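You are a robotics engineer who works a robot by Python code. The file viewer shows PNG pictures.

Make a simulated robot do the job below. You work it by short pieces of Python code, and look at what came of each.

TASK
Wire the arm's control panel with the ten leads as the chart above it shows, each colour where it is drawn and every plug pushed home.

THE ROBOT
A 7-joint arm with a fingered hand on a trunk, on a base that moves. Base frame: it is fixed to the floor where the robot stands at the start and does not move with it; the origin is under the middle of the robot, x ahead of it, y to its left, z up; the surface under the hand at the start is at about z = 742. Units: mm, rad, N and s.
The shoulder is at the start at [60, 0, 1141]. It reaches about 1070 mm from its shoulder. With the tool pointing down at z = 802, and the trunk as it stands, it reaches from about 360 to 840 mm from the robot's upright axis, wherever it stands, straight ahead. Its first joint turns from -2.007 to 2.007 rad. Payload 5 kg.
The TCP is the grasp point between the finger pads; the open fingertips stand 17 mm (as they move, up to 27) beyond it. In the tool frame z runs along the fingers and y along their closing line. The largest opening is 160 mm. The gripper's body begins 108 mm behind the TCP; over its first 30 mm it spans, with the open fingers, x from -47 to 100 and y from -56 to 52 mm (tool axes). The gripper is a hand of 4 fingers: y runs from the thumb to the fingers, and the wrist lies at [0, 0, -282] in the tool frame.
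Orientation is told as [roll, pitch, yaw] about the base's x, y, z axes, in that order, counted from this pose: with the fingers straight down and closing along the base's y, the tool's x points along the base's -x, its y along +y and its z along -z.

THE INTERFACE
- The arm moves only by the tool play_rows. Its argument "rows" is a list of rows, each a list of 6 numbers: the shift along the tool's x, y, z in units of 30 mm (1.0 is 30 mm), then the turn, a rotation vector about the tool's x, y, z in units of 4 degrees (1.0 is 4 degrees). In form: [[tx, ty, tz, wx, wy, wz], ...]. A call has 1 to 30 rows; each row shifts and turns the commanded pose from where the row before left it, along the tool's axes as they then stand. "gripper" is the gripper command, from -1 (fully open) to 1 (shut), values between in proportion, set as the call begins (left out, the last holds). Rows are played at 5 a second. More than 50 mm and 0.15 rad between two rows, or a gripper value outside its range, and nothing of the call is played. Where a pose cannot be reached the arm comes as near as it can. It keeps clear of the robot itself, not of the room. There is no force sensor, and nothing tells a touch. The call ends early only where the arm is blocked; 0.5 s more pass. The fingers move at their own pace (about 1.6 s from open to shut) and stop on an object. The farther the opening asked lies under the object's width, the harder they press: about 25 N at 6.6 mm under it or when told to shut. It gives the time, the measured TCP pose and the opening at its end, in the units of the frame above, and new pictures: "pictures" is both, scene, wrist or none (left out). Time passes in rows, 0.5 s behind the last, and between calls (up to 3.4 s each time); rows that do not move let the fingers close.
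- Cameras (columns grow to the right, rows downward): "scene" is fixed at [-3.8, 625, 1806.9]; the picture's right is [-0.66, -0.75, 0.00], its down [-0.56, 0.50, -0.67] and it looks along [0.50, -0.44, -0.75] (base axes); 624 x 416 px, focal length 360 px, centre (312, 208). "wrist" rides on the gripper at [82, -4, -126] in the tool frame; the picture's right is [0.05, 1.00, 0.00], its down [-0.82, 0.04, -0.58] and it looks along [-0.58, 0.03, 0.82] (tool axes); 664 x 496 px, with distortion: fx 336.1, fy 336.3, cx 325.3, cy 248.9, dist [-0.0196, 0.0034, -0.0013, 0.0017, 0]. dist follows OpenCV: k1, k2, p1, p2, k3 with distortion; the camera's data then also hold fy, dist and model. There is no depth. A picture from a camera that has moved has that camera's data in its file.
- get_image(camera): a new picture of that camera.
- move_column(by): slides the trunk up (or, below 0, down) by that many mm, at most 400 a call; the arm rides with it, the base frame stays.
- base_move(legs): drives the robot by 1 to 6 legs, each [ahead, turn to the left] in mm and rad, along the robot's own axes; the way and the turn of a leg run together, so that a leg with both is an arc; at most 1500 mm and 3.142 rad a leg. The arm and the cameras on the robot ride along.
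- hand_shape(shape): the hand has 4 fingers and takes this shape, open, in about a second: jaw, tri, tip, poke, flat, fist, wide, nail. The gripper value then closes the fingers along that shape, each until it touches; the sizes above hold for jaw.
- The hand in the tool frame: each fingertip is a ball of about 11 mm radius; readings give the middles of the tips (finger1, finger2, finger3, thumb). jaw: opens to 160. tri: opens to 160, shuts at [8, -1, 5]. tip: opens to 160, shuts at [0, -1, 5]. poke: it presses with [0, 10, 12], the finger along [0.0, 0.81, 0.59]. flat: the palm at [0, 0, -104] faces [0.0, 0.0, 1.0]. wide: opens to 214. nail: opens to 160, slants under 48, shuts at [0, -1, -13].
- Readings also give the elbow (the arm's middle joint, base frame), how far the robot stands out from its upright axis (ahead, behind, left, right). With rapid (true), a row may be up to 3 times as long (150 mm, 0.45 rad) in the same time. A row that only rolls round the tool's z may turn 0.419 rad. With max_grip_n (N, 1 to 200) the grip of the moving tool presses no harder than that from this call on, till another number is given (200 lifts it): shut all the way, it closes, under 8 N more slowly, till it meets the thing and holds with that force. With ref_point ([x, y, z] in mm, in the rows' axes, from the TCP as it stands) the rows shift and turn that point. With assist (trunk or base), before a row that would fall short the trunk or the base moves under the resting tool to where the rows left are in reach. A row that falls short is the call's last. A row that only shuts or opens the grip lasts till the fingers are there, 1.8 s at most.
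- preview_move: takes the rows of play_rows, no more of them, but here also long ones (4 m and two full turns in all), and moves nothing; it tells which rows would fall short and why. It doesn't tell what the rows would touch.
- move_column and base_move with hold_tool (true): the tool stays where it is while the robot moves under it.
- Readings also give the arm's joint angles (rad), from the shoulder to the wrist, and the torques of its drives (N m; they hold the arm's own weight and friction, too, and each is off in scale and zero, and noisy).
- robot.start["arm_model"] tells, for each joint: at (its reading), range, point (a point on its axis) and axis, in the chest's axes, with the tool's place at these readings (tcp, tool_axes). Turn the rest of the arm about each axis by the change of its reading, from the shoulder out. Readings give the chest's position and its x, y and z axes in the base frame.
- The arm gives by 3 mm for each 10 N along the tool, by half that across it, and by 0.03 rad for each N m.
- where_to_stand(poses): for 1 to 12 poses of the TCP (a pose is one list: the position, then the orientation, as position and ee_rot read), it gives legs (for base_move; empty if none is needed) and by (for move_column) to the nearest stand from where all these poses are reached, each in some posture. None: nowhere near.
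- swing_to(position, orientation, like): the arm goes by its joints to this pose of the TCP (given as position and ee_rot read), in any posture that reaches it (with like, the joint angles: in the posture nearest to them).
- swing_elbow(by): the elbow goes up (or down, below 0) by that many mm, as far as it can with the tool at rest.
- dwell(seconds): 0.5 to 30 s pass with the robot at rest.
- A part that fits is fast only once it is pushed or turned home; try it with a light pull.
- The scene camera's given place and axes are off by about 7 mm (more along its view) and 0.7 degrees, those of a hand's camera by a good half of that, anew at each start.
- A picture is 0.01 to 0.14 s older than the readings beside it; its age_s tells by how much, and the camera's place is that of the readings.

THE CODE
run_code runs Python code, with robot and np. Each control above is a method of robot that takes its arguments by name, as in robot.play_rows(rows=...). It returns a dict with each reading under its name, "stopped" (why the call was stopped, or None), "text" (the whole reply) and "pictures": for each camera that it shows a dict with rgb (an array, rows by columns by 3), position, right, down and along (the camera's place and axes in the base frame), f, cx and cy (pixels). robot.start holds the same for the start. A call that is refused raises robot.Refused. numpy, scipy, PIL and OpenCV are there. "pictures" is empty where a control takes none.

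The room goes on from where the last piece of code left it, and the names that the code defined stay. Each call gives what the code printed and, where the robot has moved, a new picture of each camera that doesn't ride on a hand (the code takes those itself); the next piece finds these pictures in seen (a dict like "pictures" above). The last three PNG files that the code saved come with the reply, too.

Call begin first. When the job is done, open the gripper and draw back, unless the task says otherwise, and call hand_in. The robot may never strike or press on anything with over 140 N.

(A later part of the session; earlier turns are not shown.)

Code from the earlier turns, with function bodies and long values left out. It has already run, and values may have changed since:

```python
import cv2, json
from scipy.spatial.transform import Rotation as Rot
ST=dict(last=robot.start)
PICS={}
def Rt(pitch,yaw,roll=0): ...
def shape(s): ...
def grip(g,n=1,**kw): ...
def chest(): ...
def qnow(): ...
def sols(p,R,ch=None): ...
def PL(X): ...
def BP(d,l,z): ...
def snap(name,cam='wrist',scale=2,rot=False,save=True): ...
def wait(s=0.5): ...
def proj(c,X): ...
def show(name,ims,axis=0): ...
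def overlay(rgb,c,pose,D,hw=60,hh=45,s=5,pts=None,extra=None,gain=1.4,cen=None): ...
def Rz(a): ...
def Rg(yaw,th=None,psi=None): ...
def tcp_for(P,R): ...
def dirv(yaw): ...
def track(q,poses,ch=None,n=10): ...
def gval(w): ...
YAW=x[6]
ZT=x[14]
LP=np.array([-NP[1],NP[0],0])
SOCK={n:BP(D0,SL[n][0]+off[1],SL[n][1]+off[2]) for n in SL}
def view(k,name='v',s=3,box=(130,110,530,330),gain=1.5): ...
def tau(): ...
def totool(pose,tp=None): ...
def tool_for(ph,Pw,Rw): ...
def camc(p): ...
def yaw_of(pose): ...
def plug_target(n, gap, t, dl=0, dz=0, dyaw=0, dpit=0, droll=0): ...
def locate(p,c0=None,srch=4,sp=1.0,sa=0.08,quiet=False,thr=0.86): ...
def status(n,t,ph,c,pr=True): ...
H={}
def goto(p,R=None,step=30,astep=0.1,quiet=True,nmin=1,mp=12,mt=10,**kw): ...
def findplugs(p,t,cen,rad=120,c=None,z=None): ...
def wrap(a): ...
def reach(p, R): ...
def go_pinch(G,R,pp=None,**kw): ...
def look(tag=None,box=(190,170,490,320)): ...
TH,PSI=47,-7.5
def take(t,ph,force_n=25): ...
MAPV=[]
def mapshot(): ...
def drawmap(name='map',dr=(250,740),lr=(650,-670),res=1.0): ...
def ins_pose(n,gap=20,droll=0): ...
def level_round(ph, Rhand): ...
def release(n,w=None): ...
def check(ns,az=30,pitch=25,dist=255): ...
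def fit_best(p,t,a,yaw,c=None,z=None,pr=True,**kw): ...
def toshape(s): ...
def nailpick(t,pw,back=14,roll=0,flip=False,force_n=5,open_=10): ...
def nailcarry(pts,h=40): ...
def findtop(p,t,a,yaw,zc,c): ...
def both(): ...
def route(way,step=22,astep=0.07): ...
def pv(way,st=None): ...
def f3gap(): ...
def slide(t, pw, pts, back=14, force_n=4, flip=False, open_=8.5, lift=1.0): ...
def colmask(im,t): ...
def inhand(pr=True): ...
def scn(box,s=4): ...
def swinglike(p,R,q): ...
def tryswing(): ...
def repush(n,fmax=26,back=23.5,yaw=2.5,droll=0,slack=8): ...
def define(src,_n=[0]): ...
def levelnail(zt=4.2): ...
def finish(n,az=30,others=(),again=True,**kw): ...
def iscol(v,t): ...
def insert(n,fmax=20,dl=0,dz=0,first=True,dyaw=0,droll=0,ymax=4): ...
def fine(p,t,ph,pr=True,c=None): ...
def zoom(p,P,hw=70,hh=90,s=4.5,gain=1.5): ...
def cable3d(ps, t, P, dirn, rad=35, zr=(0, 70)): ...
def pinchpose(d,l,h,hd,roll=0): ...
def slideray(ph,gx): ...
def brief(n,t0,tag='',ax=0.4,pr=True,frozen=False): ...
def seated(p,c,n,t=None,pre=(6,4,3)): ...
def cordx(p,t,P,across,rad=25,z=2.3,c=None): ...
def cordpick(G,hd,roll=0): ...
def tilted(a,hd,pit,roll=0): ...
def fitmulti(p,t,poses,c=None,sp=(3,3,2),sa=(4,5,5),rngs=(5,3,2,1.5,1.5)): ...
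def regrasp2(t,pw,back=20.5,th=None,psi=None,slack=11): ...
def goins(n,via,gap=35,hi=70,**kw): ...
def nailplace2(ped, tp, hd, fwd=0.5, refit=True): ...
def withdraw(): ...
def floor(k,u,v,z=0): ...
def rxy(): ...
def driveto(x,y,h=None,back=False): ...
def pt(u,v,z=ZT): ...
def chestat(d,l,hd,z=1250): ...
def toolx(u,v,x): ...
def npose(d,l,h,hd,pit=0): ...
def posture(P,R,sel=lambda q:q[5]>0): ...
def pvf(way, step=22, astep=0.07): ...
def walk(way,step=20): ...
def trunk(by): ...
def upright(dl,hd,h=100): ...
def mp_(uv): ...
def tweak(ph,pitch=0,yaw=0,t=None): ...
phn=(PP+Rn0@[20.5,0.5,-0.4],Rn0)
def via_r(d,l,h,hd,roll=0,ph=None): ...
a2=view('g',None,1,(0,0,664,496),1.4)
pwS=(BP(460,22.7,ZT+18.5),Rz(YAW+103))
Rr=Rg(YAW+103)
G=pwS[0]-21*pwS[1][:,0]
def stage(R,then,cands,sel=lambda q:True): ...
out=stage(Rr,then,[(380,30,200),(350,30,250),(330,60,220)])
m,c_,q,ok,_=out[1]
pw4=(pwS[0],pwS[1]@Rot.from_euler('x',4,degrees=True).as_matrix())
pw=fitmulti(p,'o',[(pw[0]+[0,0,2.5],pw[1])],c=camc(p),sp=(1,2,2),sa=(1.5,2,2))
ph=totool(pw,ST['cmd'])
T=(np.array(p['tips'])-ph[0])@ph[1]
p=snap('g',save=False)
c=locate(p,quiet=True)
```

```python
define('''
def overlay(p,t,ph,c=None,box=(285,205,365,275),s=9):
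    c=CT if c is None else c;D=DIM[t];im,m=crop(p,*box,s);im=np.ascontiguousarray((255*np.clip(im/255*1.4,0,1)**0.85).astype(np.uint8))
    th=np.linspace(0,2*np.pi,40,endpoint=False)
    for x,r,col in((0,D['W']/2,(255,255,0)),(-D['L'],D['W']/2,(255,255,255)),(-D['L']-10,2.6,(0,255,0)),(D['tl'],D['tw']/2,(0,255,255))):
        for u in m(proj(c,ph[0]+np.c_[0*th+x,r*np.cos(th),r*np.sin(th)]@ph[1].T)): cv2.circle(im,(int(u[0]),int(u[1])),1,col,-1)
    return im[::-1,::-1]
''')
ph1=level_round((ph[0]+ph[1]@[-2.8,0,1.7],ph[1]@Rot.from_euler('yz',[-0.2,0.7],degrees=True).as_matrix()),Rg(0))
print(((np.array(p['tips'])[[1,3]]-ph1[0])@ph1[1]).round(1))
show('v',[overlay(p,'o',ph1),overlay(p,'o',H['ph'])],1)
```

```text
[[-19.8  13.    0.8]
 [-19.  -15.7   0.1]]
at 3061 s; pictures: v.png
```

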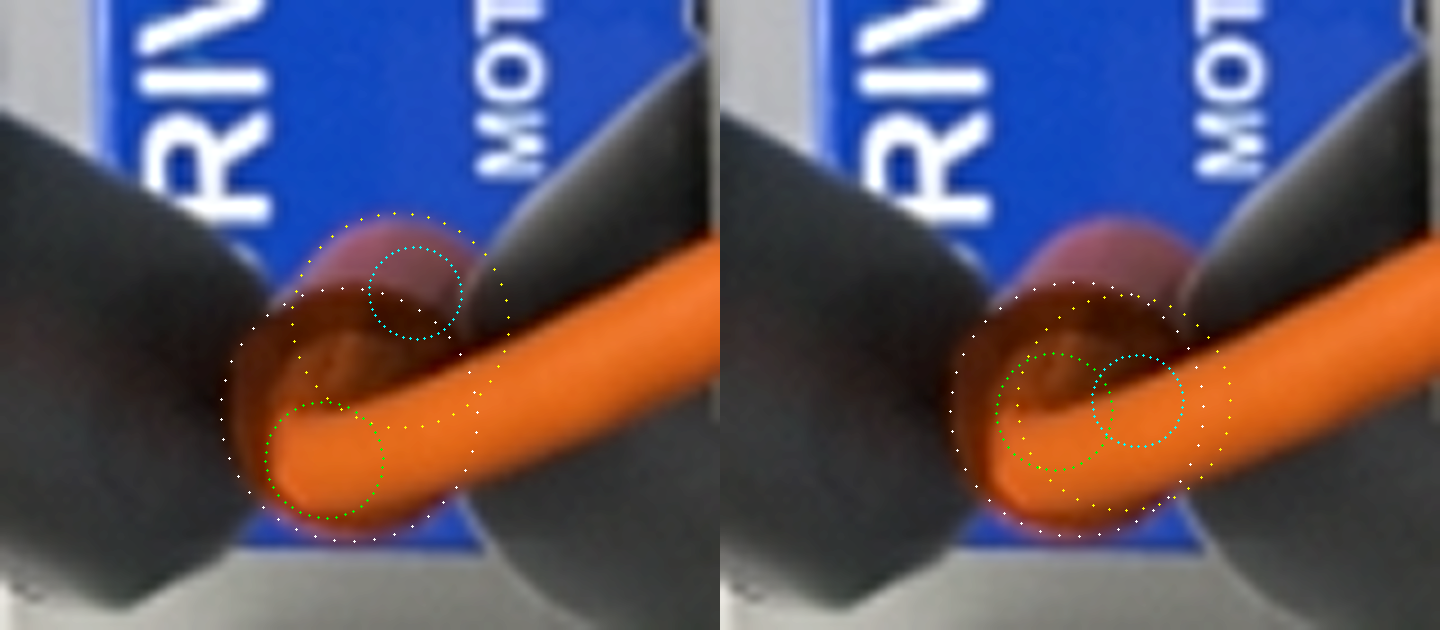

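```python
H['ph']=slideray(ph1,-20.5);H['blind']=True;H['ph0']=H['ph']
w=[tool_for(H['ph'],*plug_target('d1m',g,'o',droll=90,dz=dz)) for g,dz in((85,10),(35,0),(-18,0))];print(pvf(w))
t0=tau();goto(*w[0],step=16,astep=0.06);goto(*w[1],step=12);wait()
p=snap('g',save=False);H['c']=locate(p,quiet=True);print('nloc',ST['nloc']);status('d1m','o',H['ph'],H['c']);print(f3gap(),qnow())
show('v',[overlay(p,'o',H['ph'],s=7),view('g',None,1,(0,3,664,493),1.2)],1);show('s',[scn((270,110,450,270),5)],1)
```

```text
every row is in reach
nloc 37
tip rel socket (in,left,up) [-35.48  -2.72   1.9 ] roll,pitch,yaw [90.   0.  -0.2]
60 [ 0.62  1.47  0.37  1.47 -1.   -1.54  0.62]
at 3064 s; pictures: scene, v.png, s.png
```

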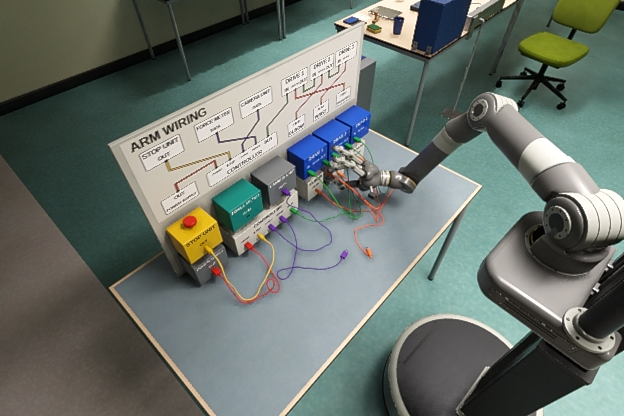

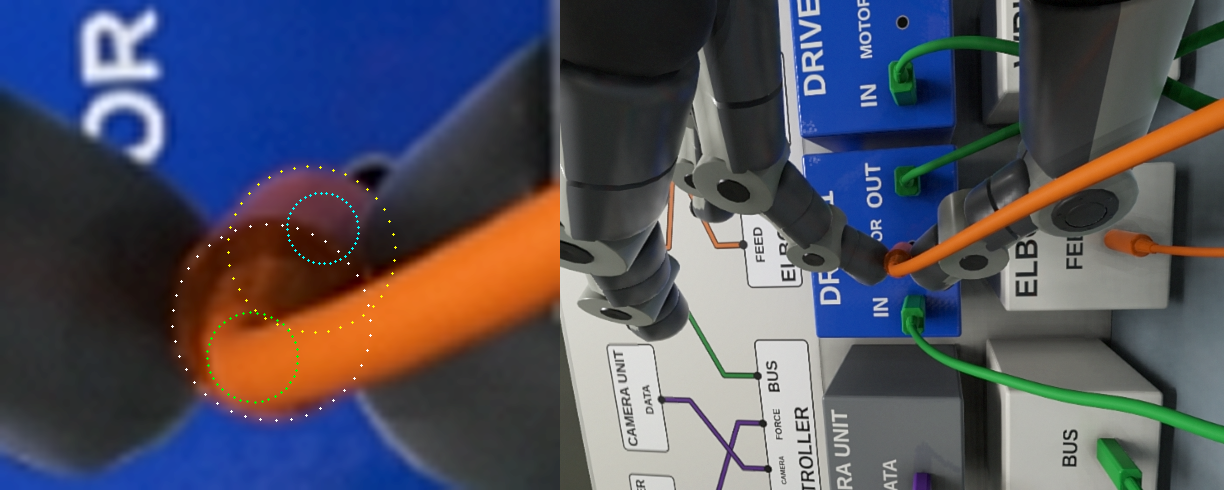

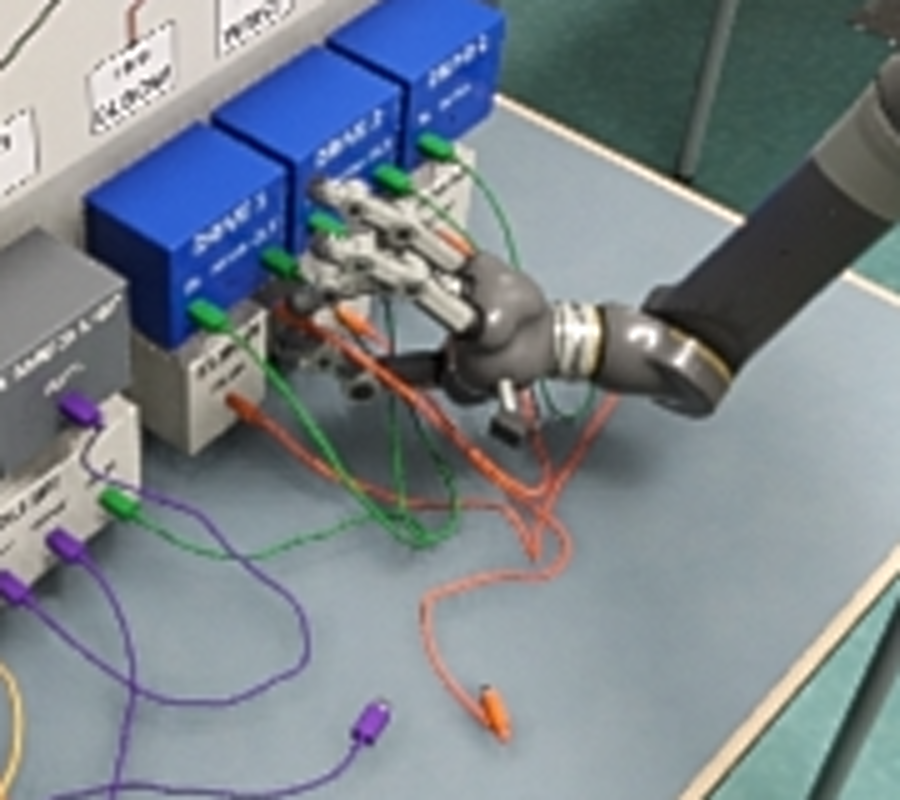

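```python
u=proj(H['c'],SOCK['d1m']);print('socket in overlay px',(365-u[0]-0.5)*7,(275-u[1]-0.5)*7)
r_=insert('d1m',droll=90);print(r_,ST['lag'])
p=snap('g',save=False);show('v',[overlay(p,'o',H['ph'],s=7),view('g',None,1,(0,3,664,493),1.2)],1)
```

```text
socket in overlay px 377.3160183942588 197.8911566262546
s tip [-9.7  0.4  0.2] py [-0.  -0.1] F 0 lag -0.5 gx -20.6 f3 60 n 28
5 tip [ 0.1 -0.2 -0.2] py [-0.  -0.2] F -1 lag -0.8 gx -20.6 f3 60 n 22
6 tip [ 1.7 -0.2  0.6] py [ 0.  -0.2] F -0 lag -1.1 gx -20.6 f3 60 n 22
7 tip [4.  0.  0.2] py [ 0.  -0.2] F -3 lag -1.0 gx -20.6 f3 60 n 22
8 tip [ 5.4  0.4 -0. ] py [ 0.  -0.2] F -4 lag -1.8 gx -20.6 f3 60 n 22
9 tip [ 6.9  0.9 -0.2] py [ 0.  -0.1] F -6 lag -2.5 gx -20.6 f3 60 n 22
10 tip [ 8.   0.7 -0.2] py [ 0.1 -0.1] F -9 lag -3.6 gx -21.1 f3 60 n 22
11 tip [ 8.7  0.6 -0.3] py [ 0.1 -0. ] F -11 lag -5.1 gx -20.9 f3 60 n 22
12 tip [12.4  0.7 -0.2] py [0. 0.] F -10 lag -3.7 gx -20.9 f3 60 n 22
13 tip [13.   0.7 -0.1] py [ 0.1 -0. ] F -12 lag -5.2 gx -20.9 f3 60 n 20
14 tip [13.3  0.9 -0.2] py [0.1 0. ] F -17 lag -7.1 gx -20.9 f3 60 n 20
15 tip [13.5  1.  -0.2] py [0.1 0.1] F -20 lag -9.0 gx -20.9 f3 60 n 20
13.549795132752298 -8.548600231215284
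at 3074 s; pictures: scene, v.png
```

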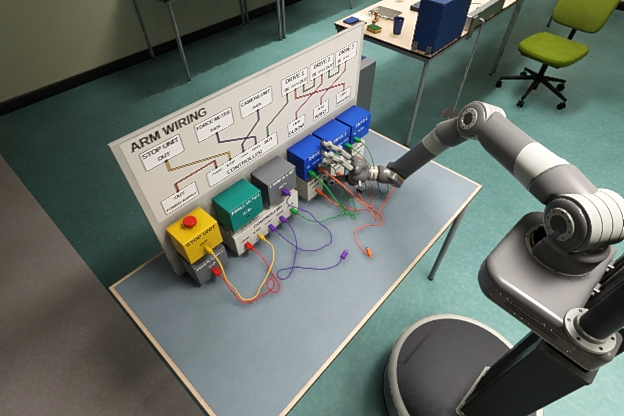

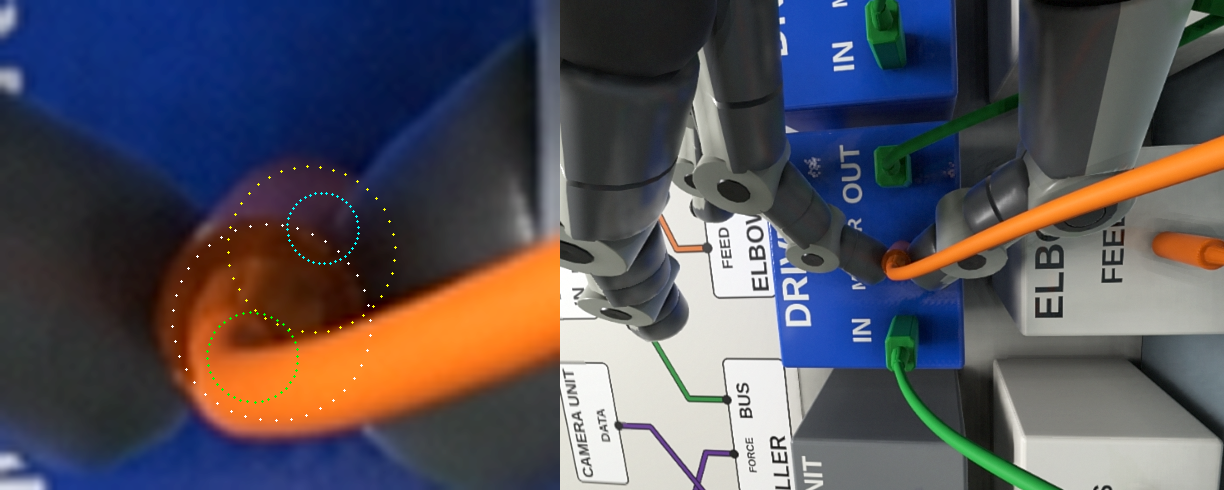

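```python
H['blind']=False;release('d1m');a1=scn((270,110,450,270),4)
repush('d1m',droll=90,yaw=0);a2=scn((270,110,450,270),4);show('s',[a1,a2],1)
```

```text
Traceback (most recent call last):
  File "code334", line 2, in <module>
    repush('d1m',droll=90,yaw=0);a2=scn((270,110,450,270),4);show('s',[a1,a2],1)
    ~~~~~~^^^^^^^^^^^^^^^^^^^^^^
  File "code160", line 9, in repush
    if op<D['W']-6: grip(gval(D['W']+7),max_grip_n=200);raise Exception('no hold %.1f'%op)
                                                        ^^^^^^^^^^^^^^^^^^^^^^^^^^^^^^^^^^
Exception: no hold 5.6
at 3086 s; pictures: scene, rp.png
```

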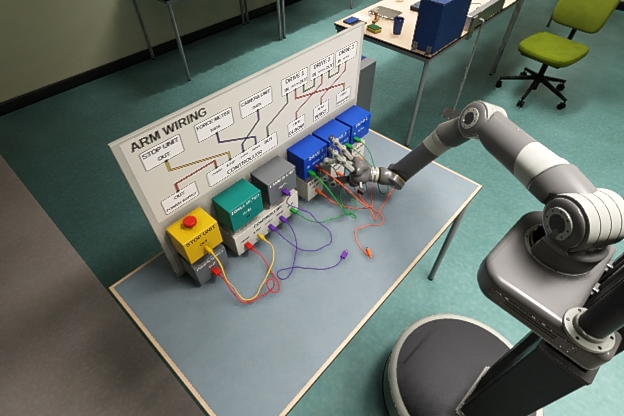

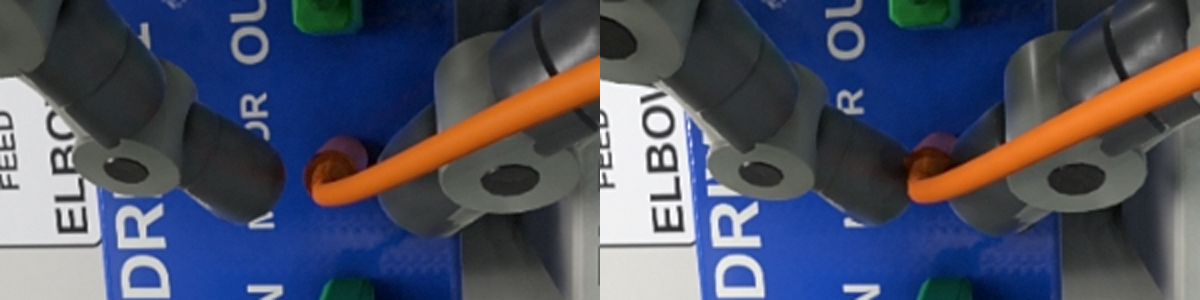

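```python
ST['lag']=-1;H['t']='o';release('d1m');a1=scn((270,110,450,270),4)
goto(ST['cmd'][0]+BP(-110,0,50),mp=0,step=20);a2=scn((270,110,450,270),4);show('s',[a1,a2],1);print(qnow(),PL(ST['cmd'][0]))
```

```text
[ 0.86  1.28  0.28  1.92 -1.06 -1.72  0.48] [ 497.15 -176.66  967.11]
at 3091 s; pictures: scene, s.png
```

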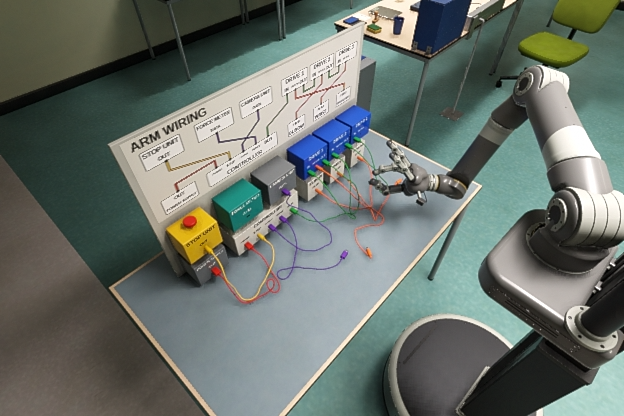

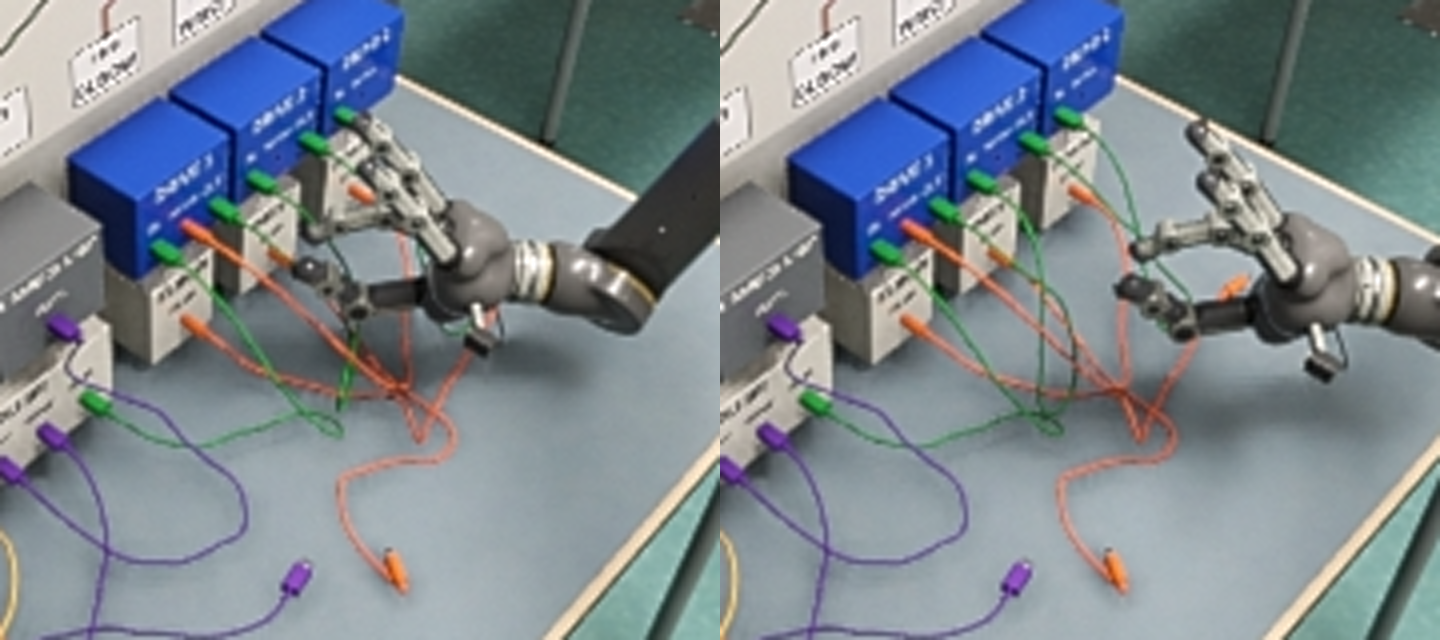

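```python
goto(BP(480,-160,1030),Rt(25,YAW+10),step=22);print(qnow())
check(['d1m','d1in','d1out'],az=0,pitch=15);print(qnow())
shape('wide');MAPV.clear()
for d,l,hd in[(450,-100,0),(450,-330,-10)]:
    reach(BP(d,l,ZT+290),Rt(-15,YAW+hd));mapshot()
drawmap(dr=(260,740),lr=(200,-600),res=0.5);print(qnow())
```

```text
[-0.24  0.33 -0.34  2.24 -2.09 -0.34  0.46]
d1m seated d [-0.1 -0.2 -0.   0.   1.7  0.1] sd 0.3 30 25
d1in seated d [-1.  -0.1 -0.   0.5 -2.1  0.4] sd 0.3 48 40
d1out seated d [-0.8  0.  -0.  -0.1 -2.4  0.1] sd 0.2 49 39
[-0.46  0.8  -0.59  1.5  -2.28 -0.87  1.37]
[-0.18  0.77 -0.7   1.57 -2.32 -1.46  1.47]
at 3105 s; pictures: scene, v.png, map.png
```

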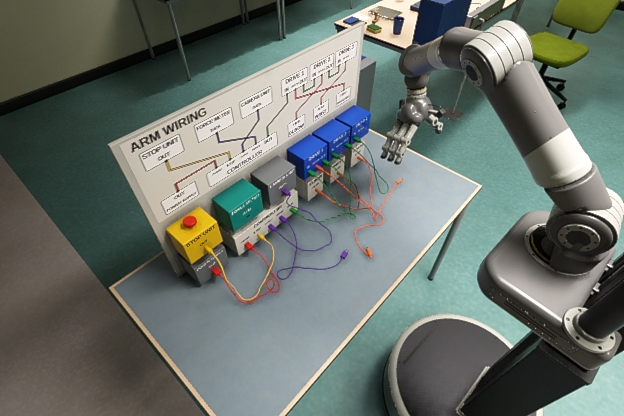

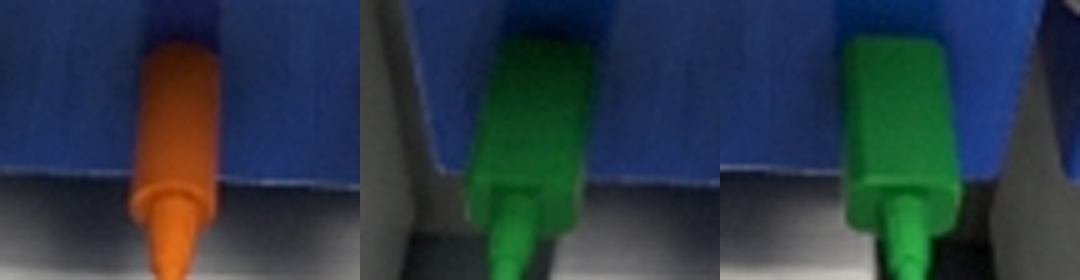

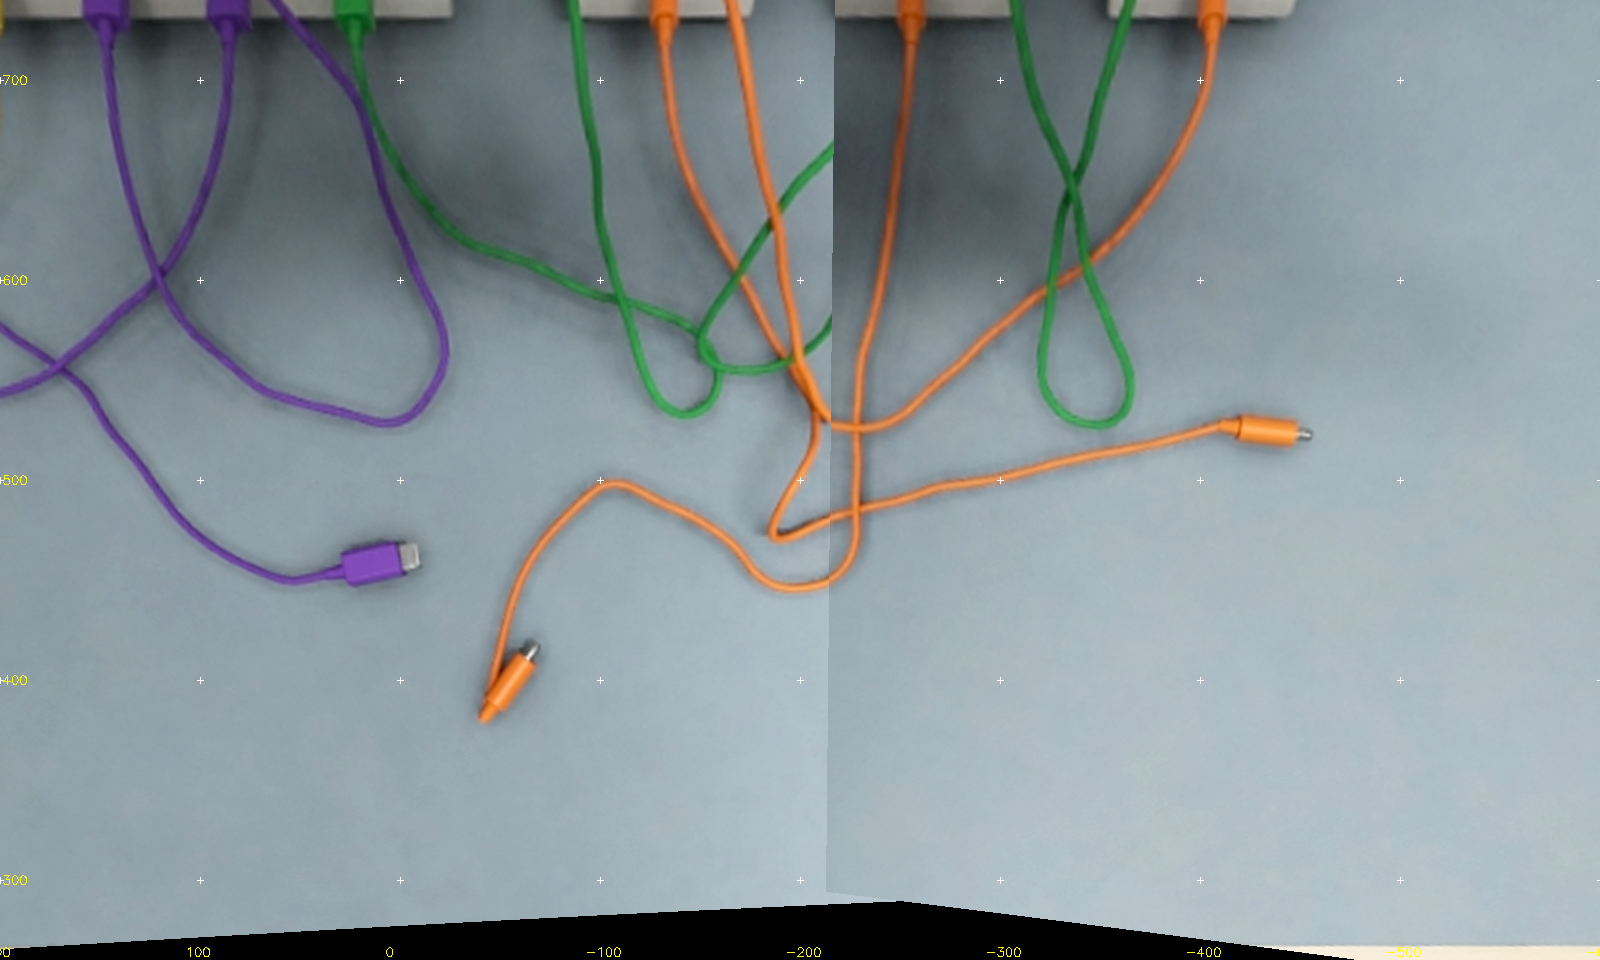

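```python
shape('tip');grip(gval(40))
goto(BP(380,-150,ZT+320),Rt(0,YAW+10));posture(BP(400,0,ZT+230),Rt(0,YAW+103),sel=lambda q:q[5]>0 and q[6]>0 and abs(q[2])<0.5)
upright((462,5),103,90);p=snap('g',save=False);PED=fit_best(p,'p',BP(461,0,ZT+6),YAW-77,sp=6,sy=10)
PED=slide('p',PED,[((440,90),-85),((410,180),-90),((400,205),-82),((415,150),-76),((440,88),-76)],flip=True);print(PL(PED[0]),wrap(yaw_of(PED)-YAW),qnow())
show('s',[view('g',None,1,(30,40,630,460),1.2)],1)
```

```text
swung [-0.51  0.46 -0.19  2.1  -0.03  0.69  2.88]
swung [-0.5   0.52 -0.19  2.   -0.04  0.74  2.86]
plug p [463.2  -0.9   6.9] hd -76.9 n 37 32
plug p [462.8  -0.8   8.1] hd -77.1 n 50 49
slide opening 11.3
plug p [440.8  90.    7.7] hd -75.9 n 46 43
[440.77  90.02 748.73] -75.94911146160823 [-0.96  1.05 -0.56  1.8   0.79  0.68  2.43]
at 3135 s; pictures: scene, v.png, s.png
```

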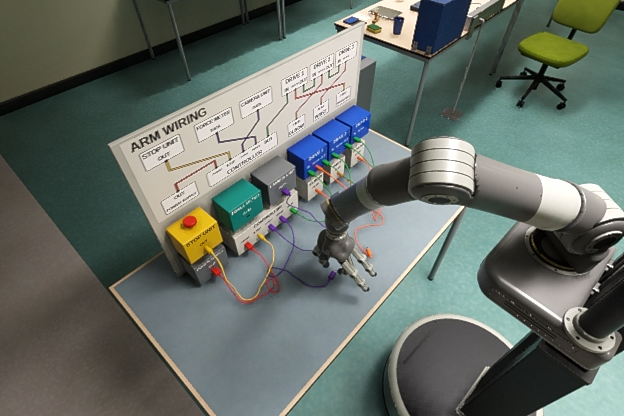

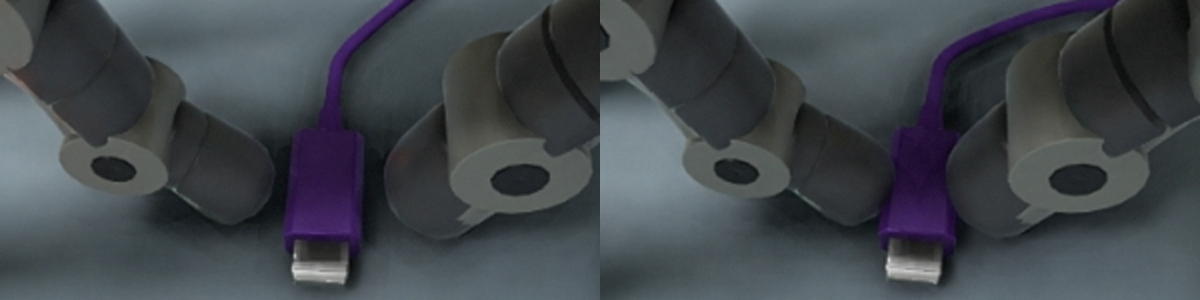

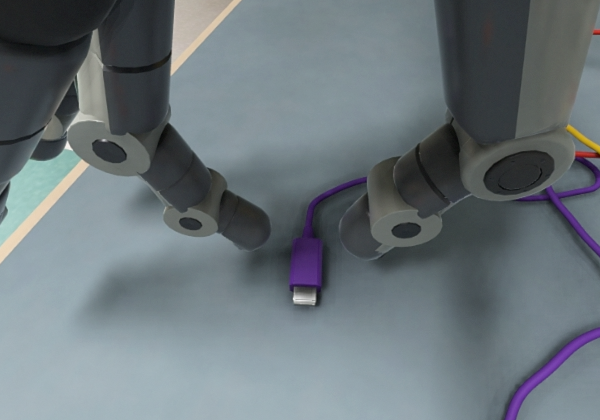

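```python
upright((455,-62),155,110);grip(gval(90),max_grip_n=200);MAPV.clear();mapshot();drawmap(dr=(350,530),lr=(40,-160),res=0.25);print(qnow())
```

```text
[-0.52  0.83 -0.39  1.94  0.48  0.57  1.47]
at 3139 s; pictures: scene, map.png
```

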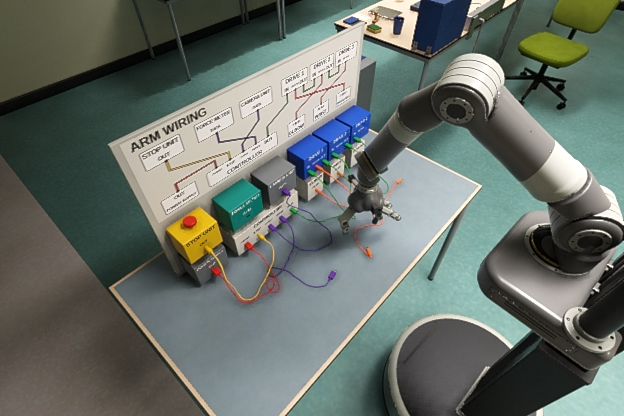

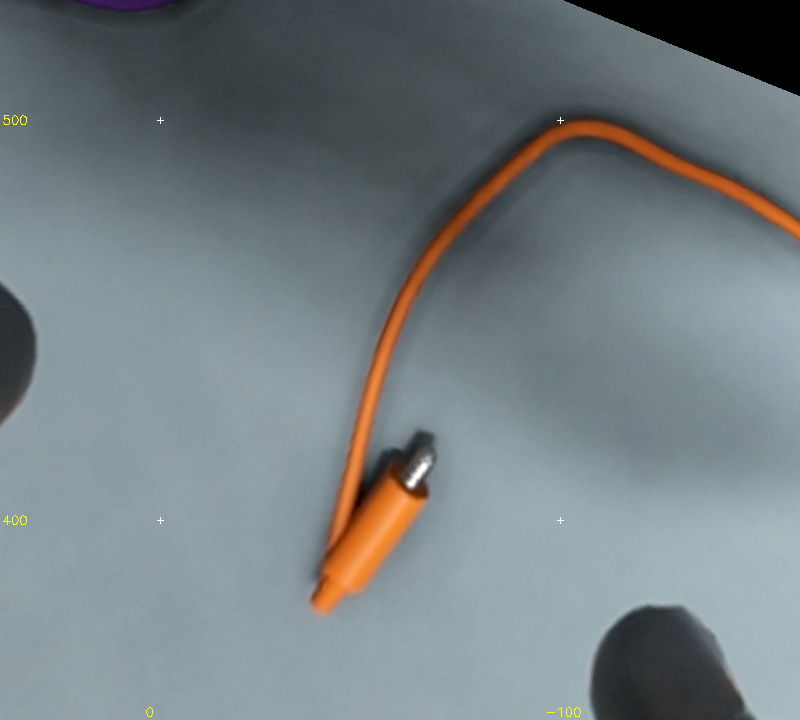

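```python
ims=cordpick(BP(447,-58.3,0),160)
goto(*npose(445,-55,85,160),step=8,mt=-20);ims.append(look());show('v',ims,1);print(ST['last']['opening'])
show('s',[scn((320,200,410,290),7)],1)
```

```text
[11.6 11.3 12.9] F 3
0.0
at 3151 s; pictures: scene, v.png, s.png
```

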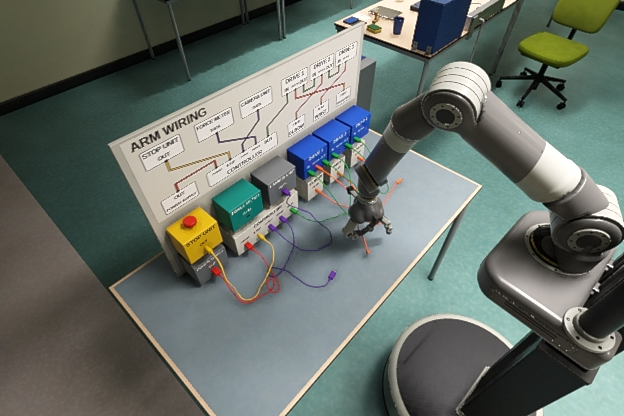

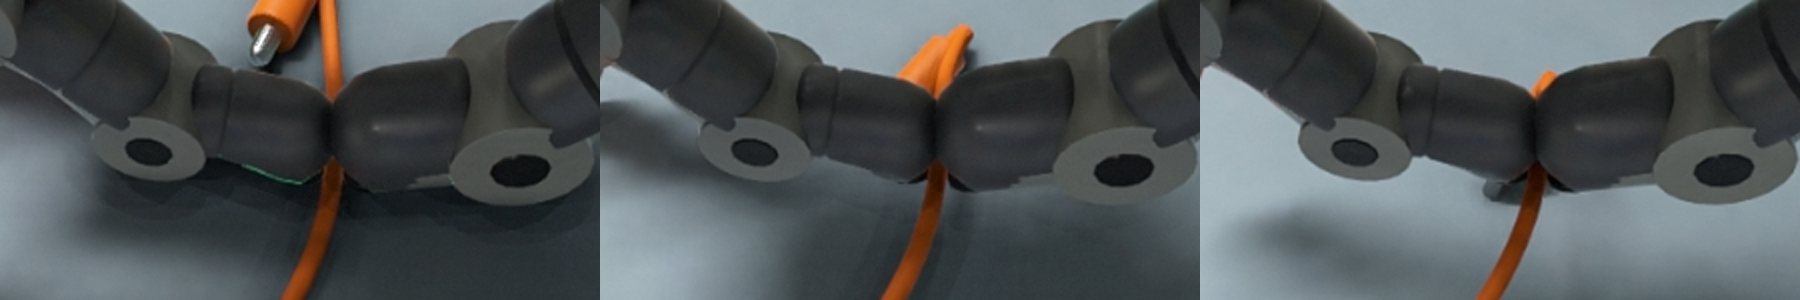

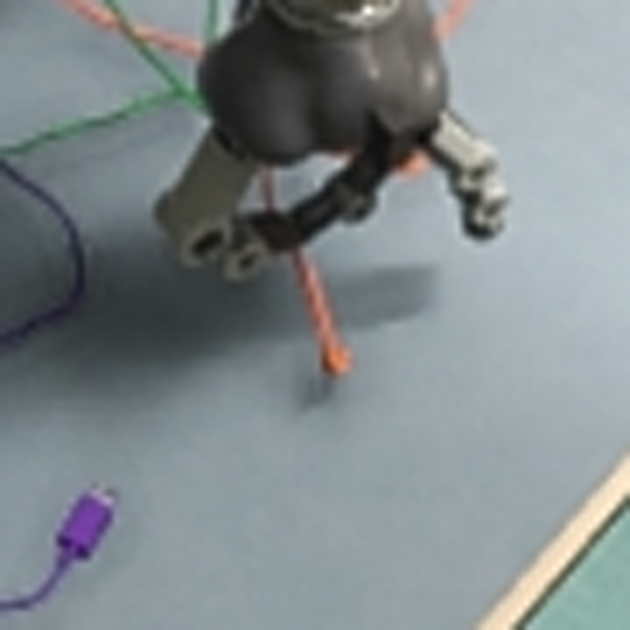

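```python
goto(*npose(445,-52,118,160),step=10,mt=-20)
goto(*npose(450,-25,118,128),step=10,astep=0.07);goto(*npose(455,2,118,100),step=10,astep=0.07);wait(1)
i0=look();show('v',[i0],1);show('s',[scn((300,200,400,290),7)],1);print(qnow())
```

```text
[-0.83  0.94 -0.63  1.9   0.74  0.73  2.31]
at 3157 s; pictures: scene, v.png, s.png
```

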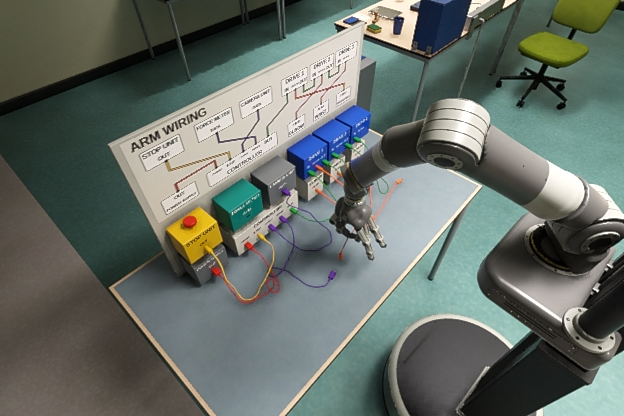

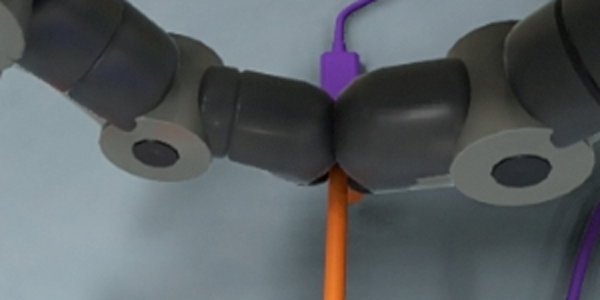

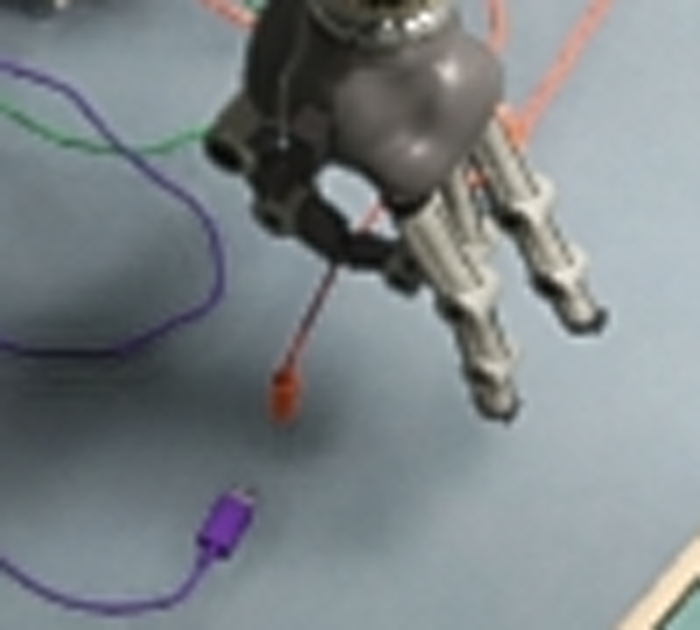

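```python
ims=[]
for d,l,h in[(455,2,100),(457,-10,88),(460,-28,66),(462,-42,40),(463,-46,13)]:
    goto(*npose(d,l,h,100),step=8,mt=-20)
    if h in(88,40,13): ims.append(scn((310,210,390,290),5))
grip(gval(22),max_grip_n=200);goto(*npose(463,-46,50,100),step=10,mt=-20);goto(*npose(455,15,75,100));ims.append(scn((310,210,390,290),5));show('s',ims,1)
p=snap('g',save=False);show('v',[view('g',None,1,(30,40,630,490),1.2)],1)
```

```text
at 3167 s; pictures: scene, s.png, v.png
```

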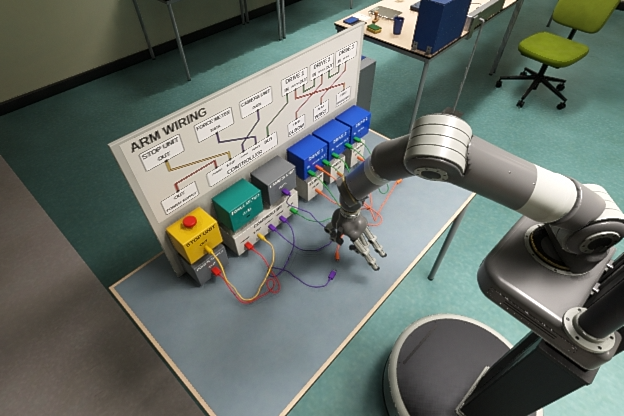

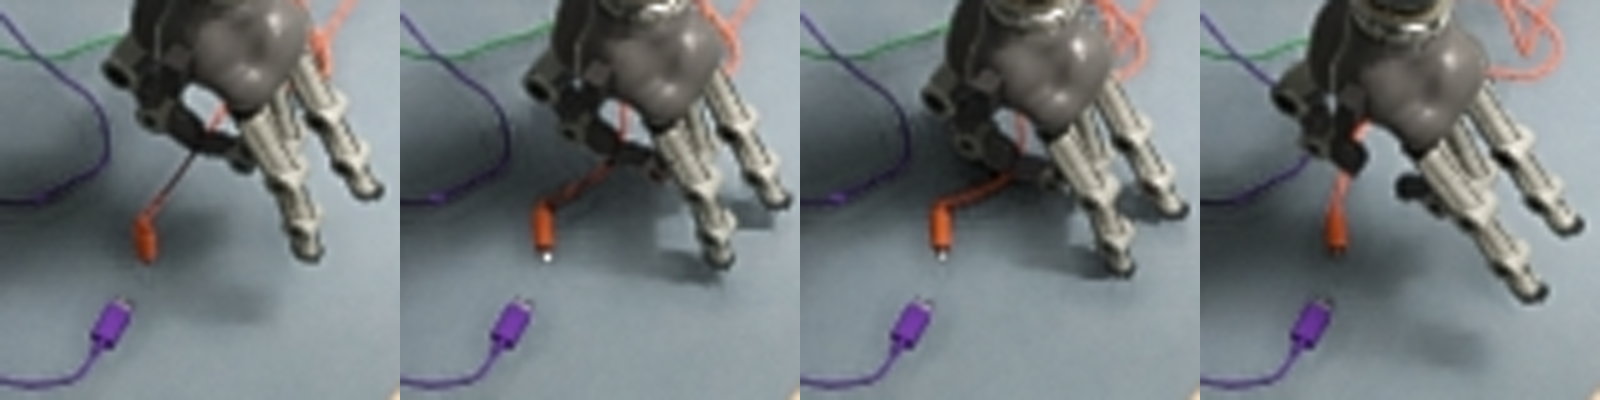

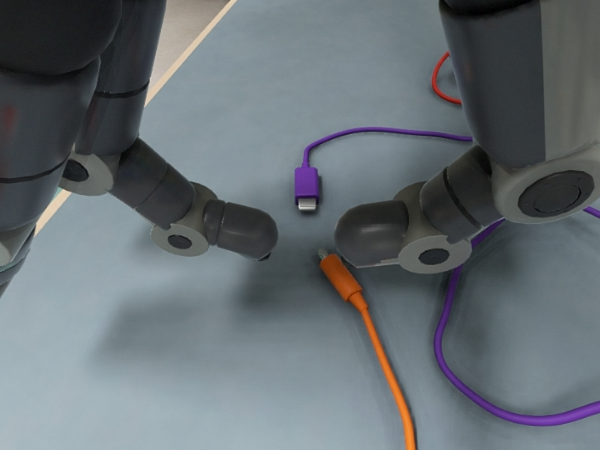

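```python
fs=[f for f in findplugs(p,'o',BP(460,40,ZT),50)];print([(PL(f[0]).round(),wrap(f[1]-YAW)) for f in fs])
WR=fit_best(p,'o',*fs[0])
nailpick('o',WR,back=13.5,force_n=7,open_=7);H['ph']=level_round(H['ph'],Rt(0,0));inhand();show('v',ST['ims']+[cv2.resize(ST['ov'],(395,300))],1);print(qnow())
a,yA=nailplace3(PED,'p',112,over=(10,10),fwd=4,side=0.5,look_=(2,20,42));print(qnow())
```

```text
[(array([464.,  45., 747.]), np.float64(129.56908161439378))]
plug o [462.7  47.    6.3] hd 133.3 n 37 36
plug o [465.3  44.6   9.3] hd 133.1 n 48 42
nail h [13.1 10.8 13.1] F 9 opening 4.8
in hand rpy [ -0.   -1.8 132.9] tips [[-14.5, 14.3, 4.6], [-13.5, -14.4, 5.2]] op 4.8
[-0.72  1.08 -0.44  1.74  0.68  0.61  1.9 ]
plug p [439.8  89.5   8.1] hd -76.4 n 45 34
[-0.93  1.13 -0.51  1.75  0.83  0.64  2.29]
at 3181 s; pictures: scene, v.png, pl.png
```

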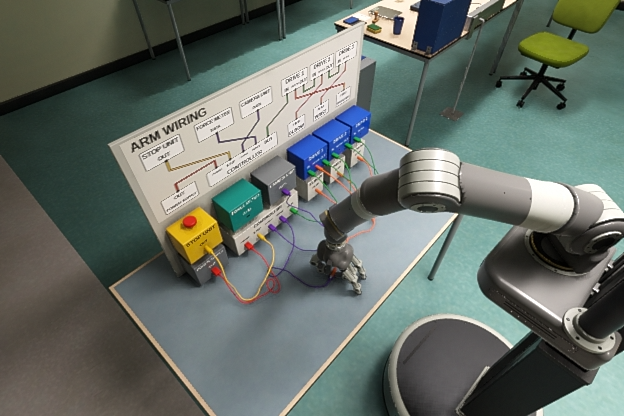

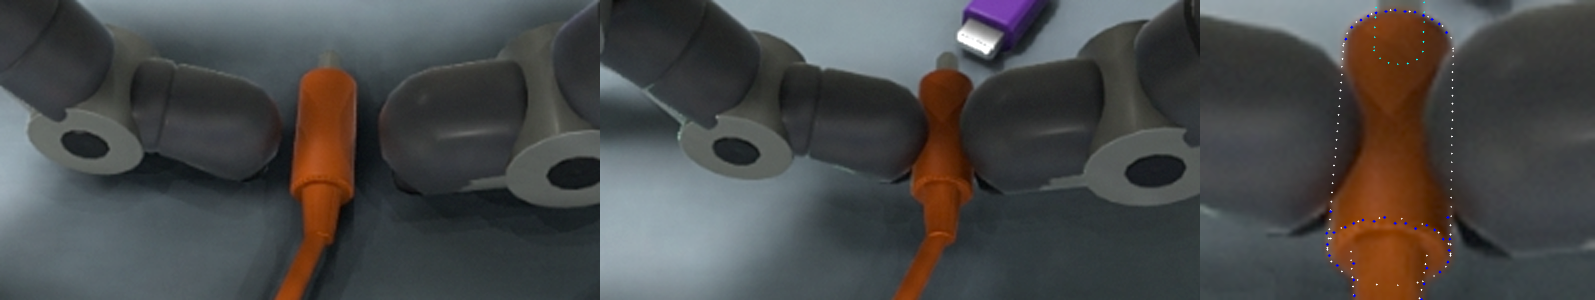

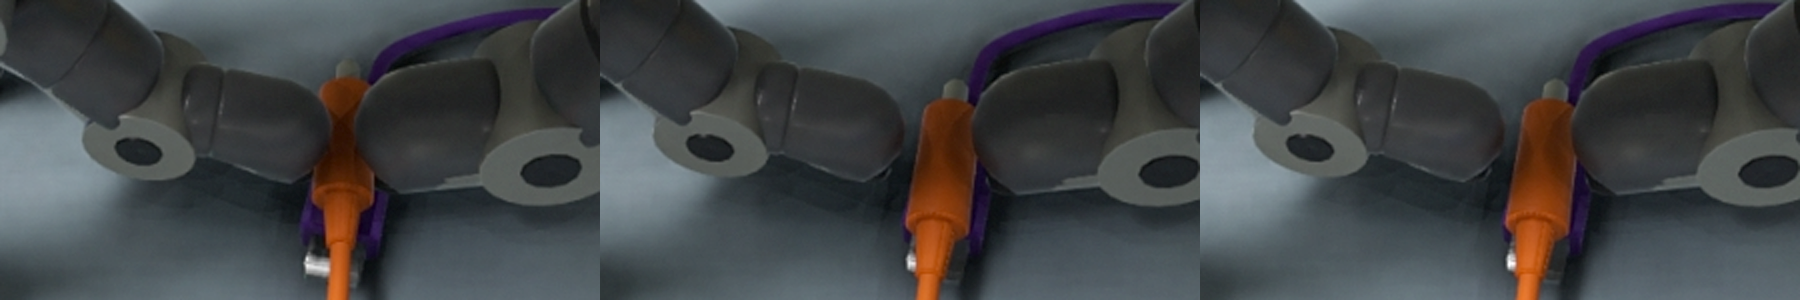

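```python
grip(gval(12.2+7),max_grip_n=200);i1=look();wait(1);i2=look();show('pl',[i1,i2],1)
```

```text
at 3183 s; pictures: scene, pl.png
```

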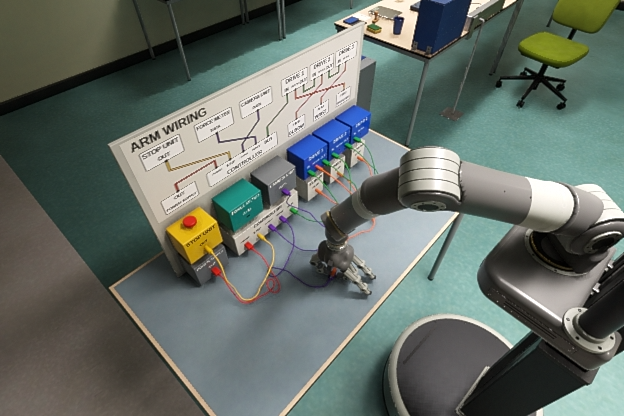

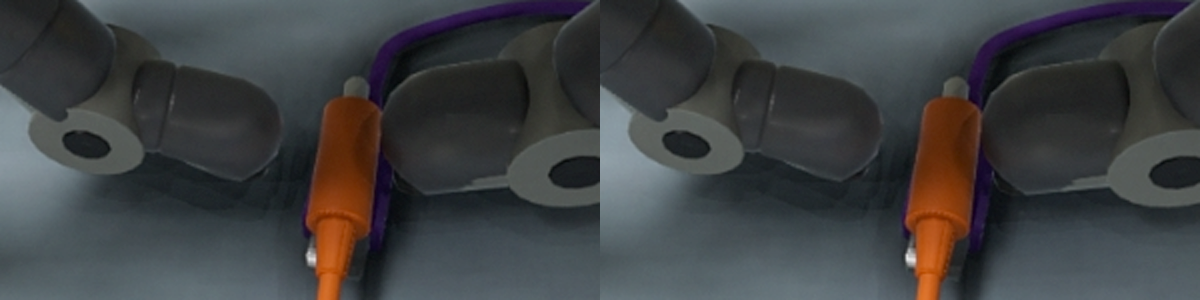

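```python
withdraw();toshape('tip');grip(gval(34),max_grip_n=200);a_=a-5*dirv(yA);y_=yA-5
go_pinch(np.r_[(a_-5*dirv(y_))[:2],ZT+62],Rt(0,y_));p=snap('g',save=False);pwS=findtop(p,'o',a_,y_,ZT+18.1,camc(p));show('v',[ST['ov']],1)
yS=yaw_of(pwS);pwS=(np.r_[pwS[0][:2],ZT+18.5],Rz(yS));Rr=Rg(yS);G=pwS[0]-21*pwS[1][:,0]
then=[(tcp_for(G+[0,0,80],Rr),Rr),via_r(440,0,140,80,15,phn),via_r(450,-200,170,45,45,phn),via_r(510,-380,190,15,75,phn),ins_pose('d3m',95,90),ins_pose('d3m',-10,90)]
c0,C0=chest()
for dl in(0,-130,-200):
  for dz in(0,-100):
    ch=(c0+dl*LP+[0,0,dz],C0)
    for q0 in sols(tcp_for(G,Rr),Rr,ch):
        tr=track(q0,then,ch)
        if tr: print(dl,dz,'m %.2f'%tr[0],q0.round(2),tr[2][-1].round(2))
```

```text
top [433.4 110.8  22.2] hd 107.6 pitch 3.4 41 36
0 -100 m 0.71 [-0.22  1.07 -0.14  1.58 -1.79 -1.39 -0.62] [ 0.73  1.55  0.2   0.75 -1.04 -1.82  1.42]
-130 0 m 0.74 [-0.45  1.33 -0.16  1.35 -1.61 -1.3  -0.59] [ 0.63  1.6   0.24  0.98 -1.01 -1.7   1.05]
-130 0 m 0.01 [ 0.3   1.7   1.03  1.35  2.85 -0.97  0.25] [ 1.01  2.37  2.    0.98  2.85 -1.18  1.62]
-130 -100 m 0.63 [-0.44  1.1  -0.14  1.5  -1.67 -1.33 -0.51] [ 0.61  1.34  0.18  1.23 -0.91 -1.73  1.06]
-130 -100 m 0.01 [ 0.37  1.55  1.12  1.5   2.85 -1.01  0.4 ] [ 1.14  2.24  1.86  1.23  2.85 -0.98  1.72]
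-200 0 m 0.04 [-0.47  1.36 -0.04  1.25  0.77  1.2   1.99] [ 0.3   1.53 -0.15  1.16  1.44  1.99  2.96]
-200 0 m 0.65 [-0.55  1.37 -0.16  1.25 -1.56 -1.28 -0.5 ] [ 0.56  1.54  0.25  1.16 -0.94 -1.66  0.89]
-200 0 m 0.01 [ 0.15  1.72  1.06  1.25  2.85 -0.95  0.29] [ 1.07  2.39  1.84  1.16  2.85 -0.96  1.53]
-200 -100 m 0.04 [-0.48  1.14 -0.05  1.41  0.73  1.24  2.03] [ 0.21  1.3  -0.27  1.39  1.46  2.08  2.97]
-200 -100 m 0.55 [-0.54  1.14 -0.14  1.41 -1.63 -1.31 -0.43] [ 0.53  1.28  0.19  1.39 -0.83 -1.69  0.93]
-200 -100 m 0.01 [ 0.22  1.57  1.13  1.41  2.85 -0.98  0.44] [ 1.16  2.24  1.73  1.39  2.85 -0.77  1.62]
at 3190 s; pictures: scene, v.png
```

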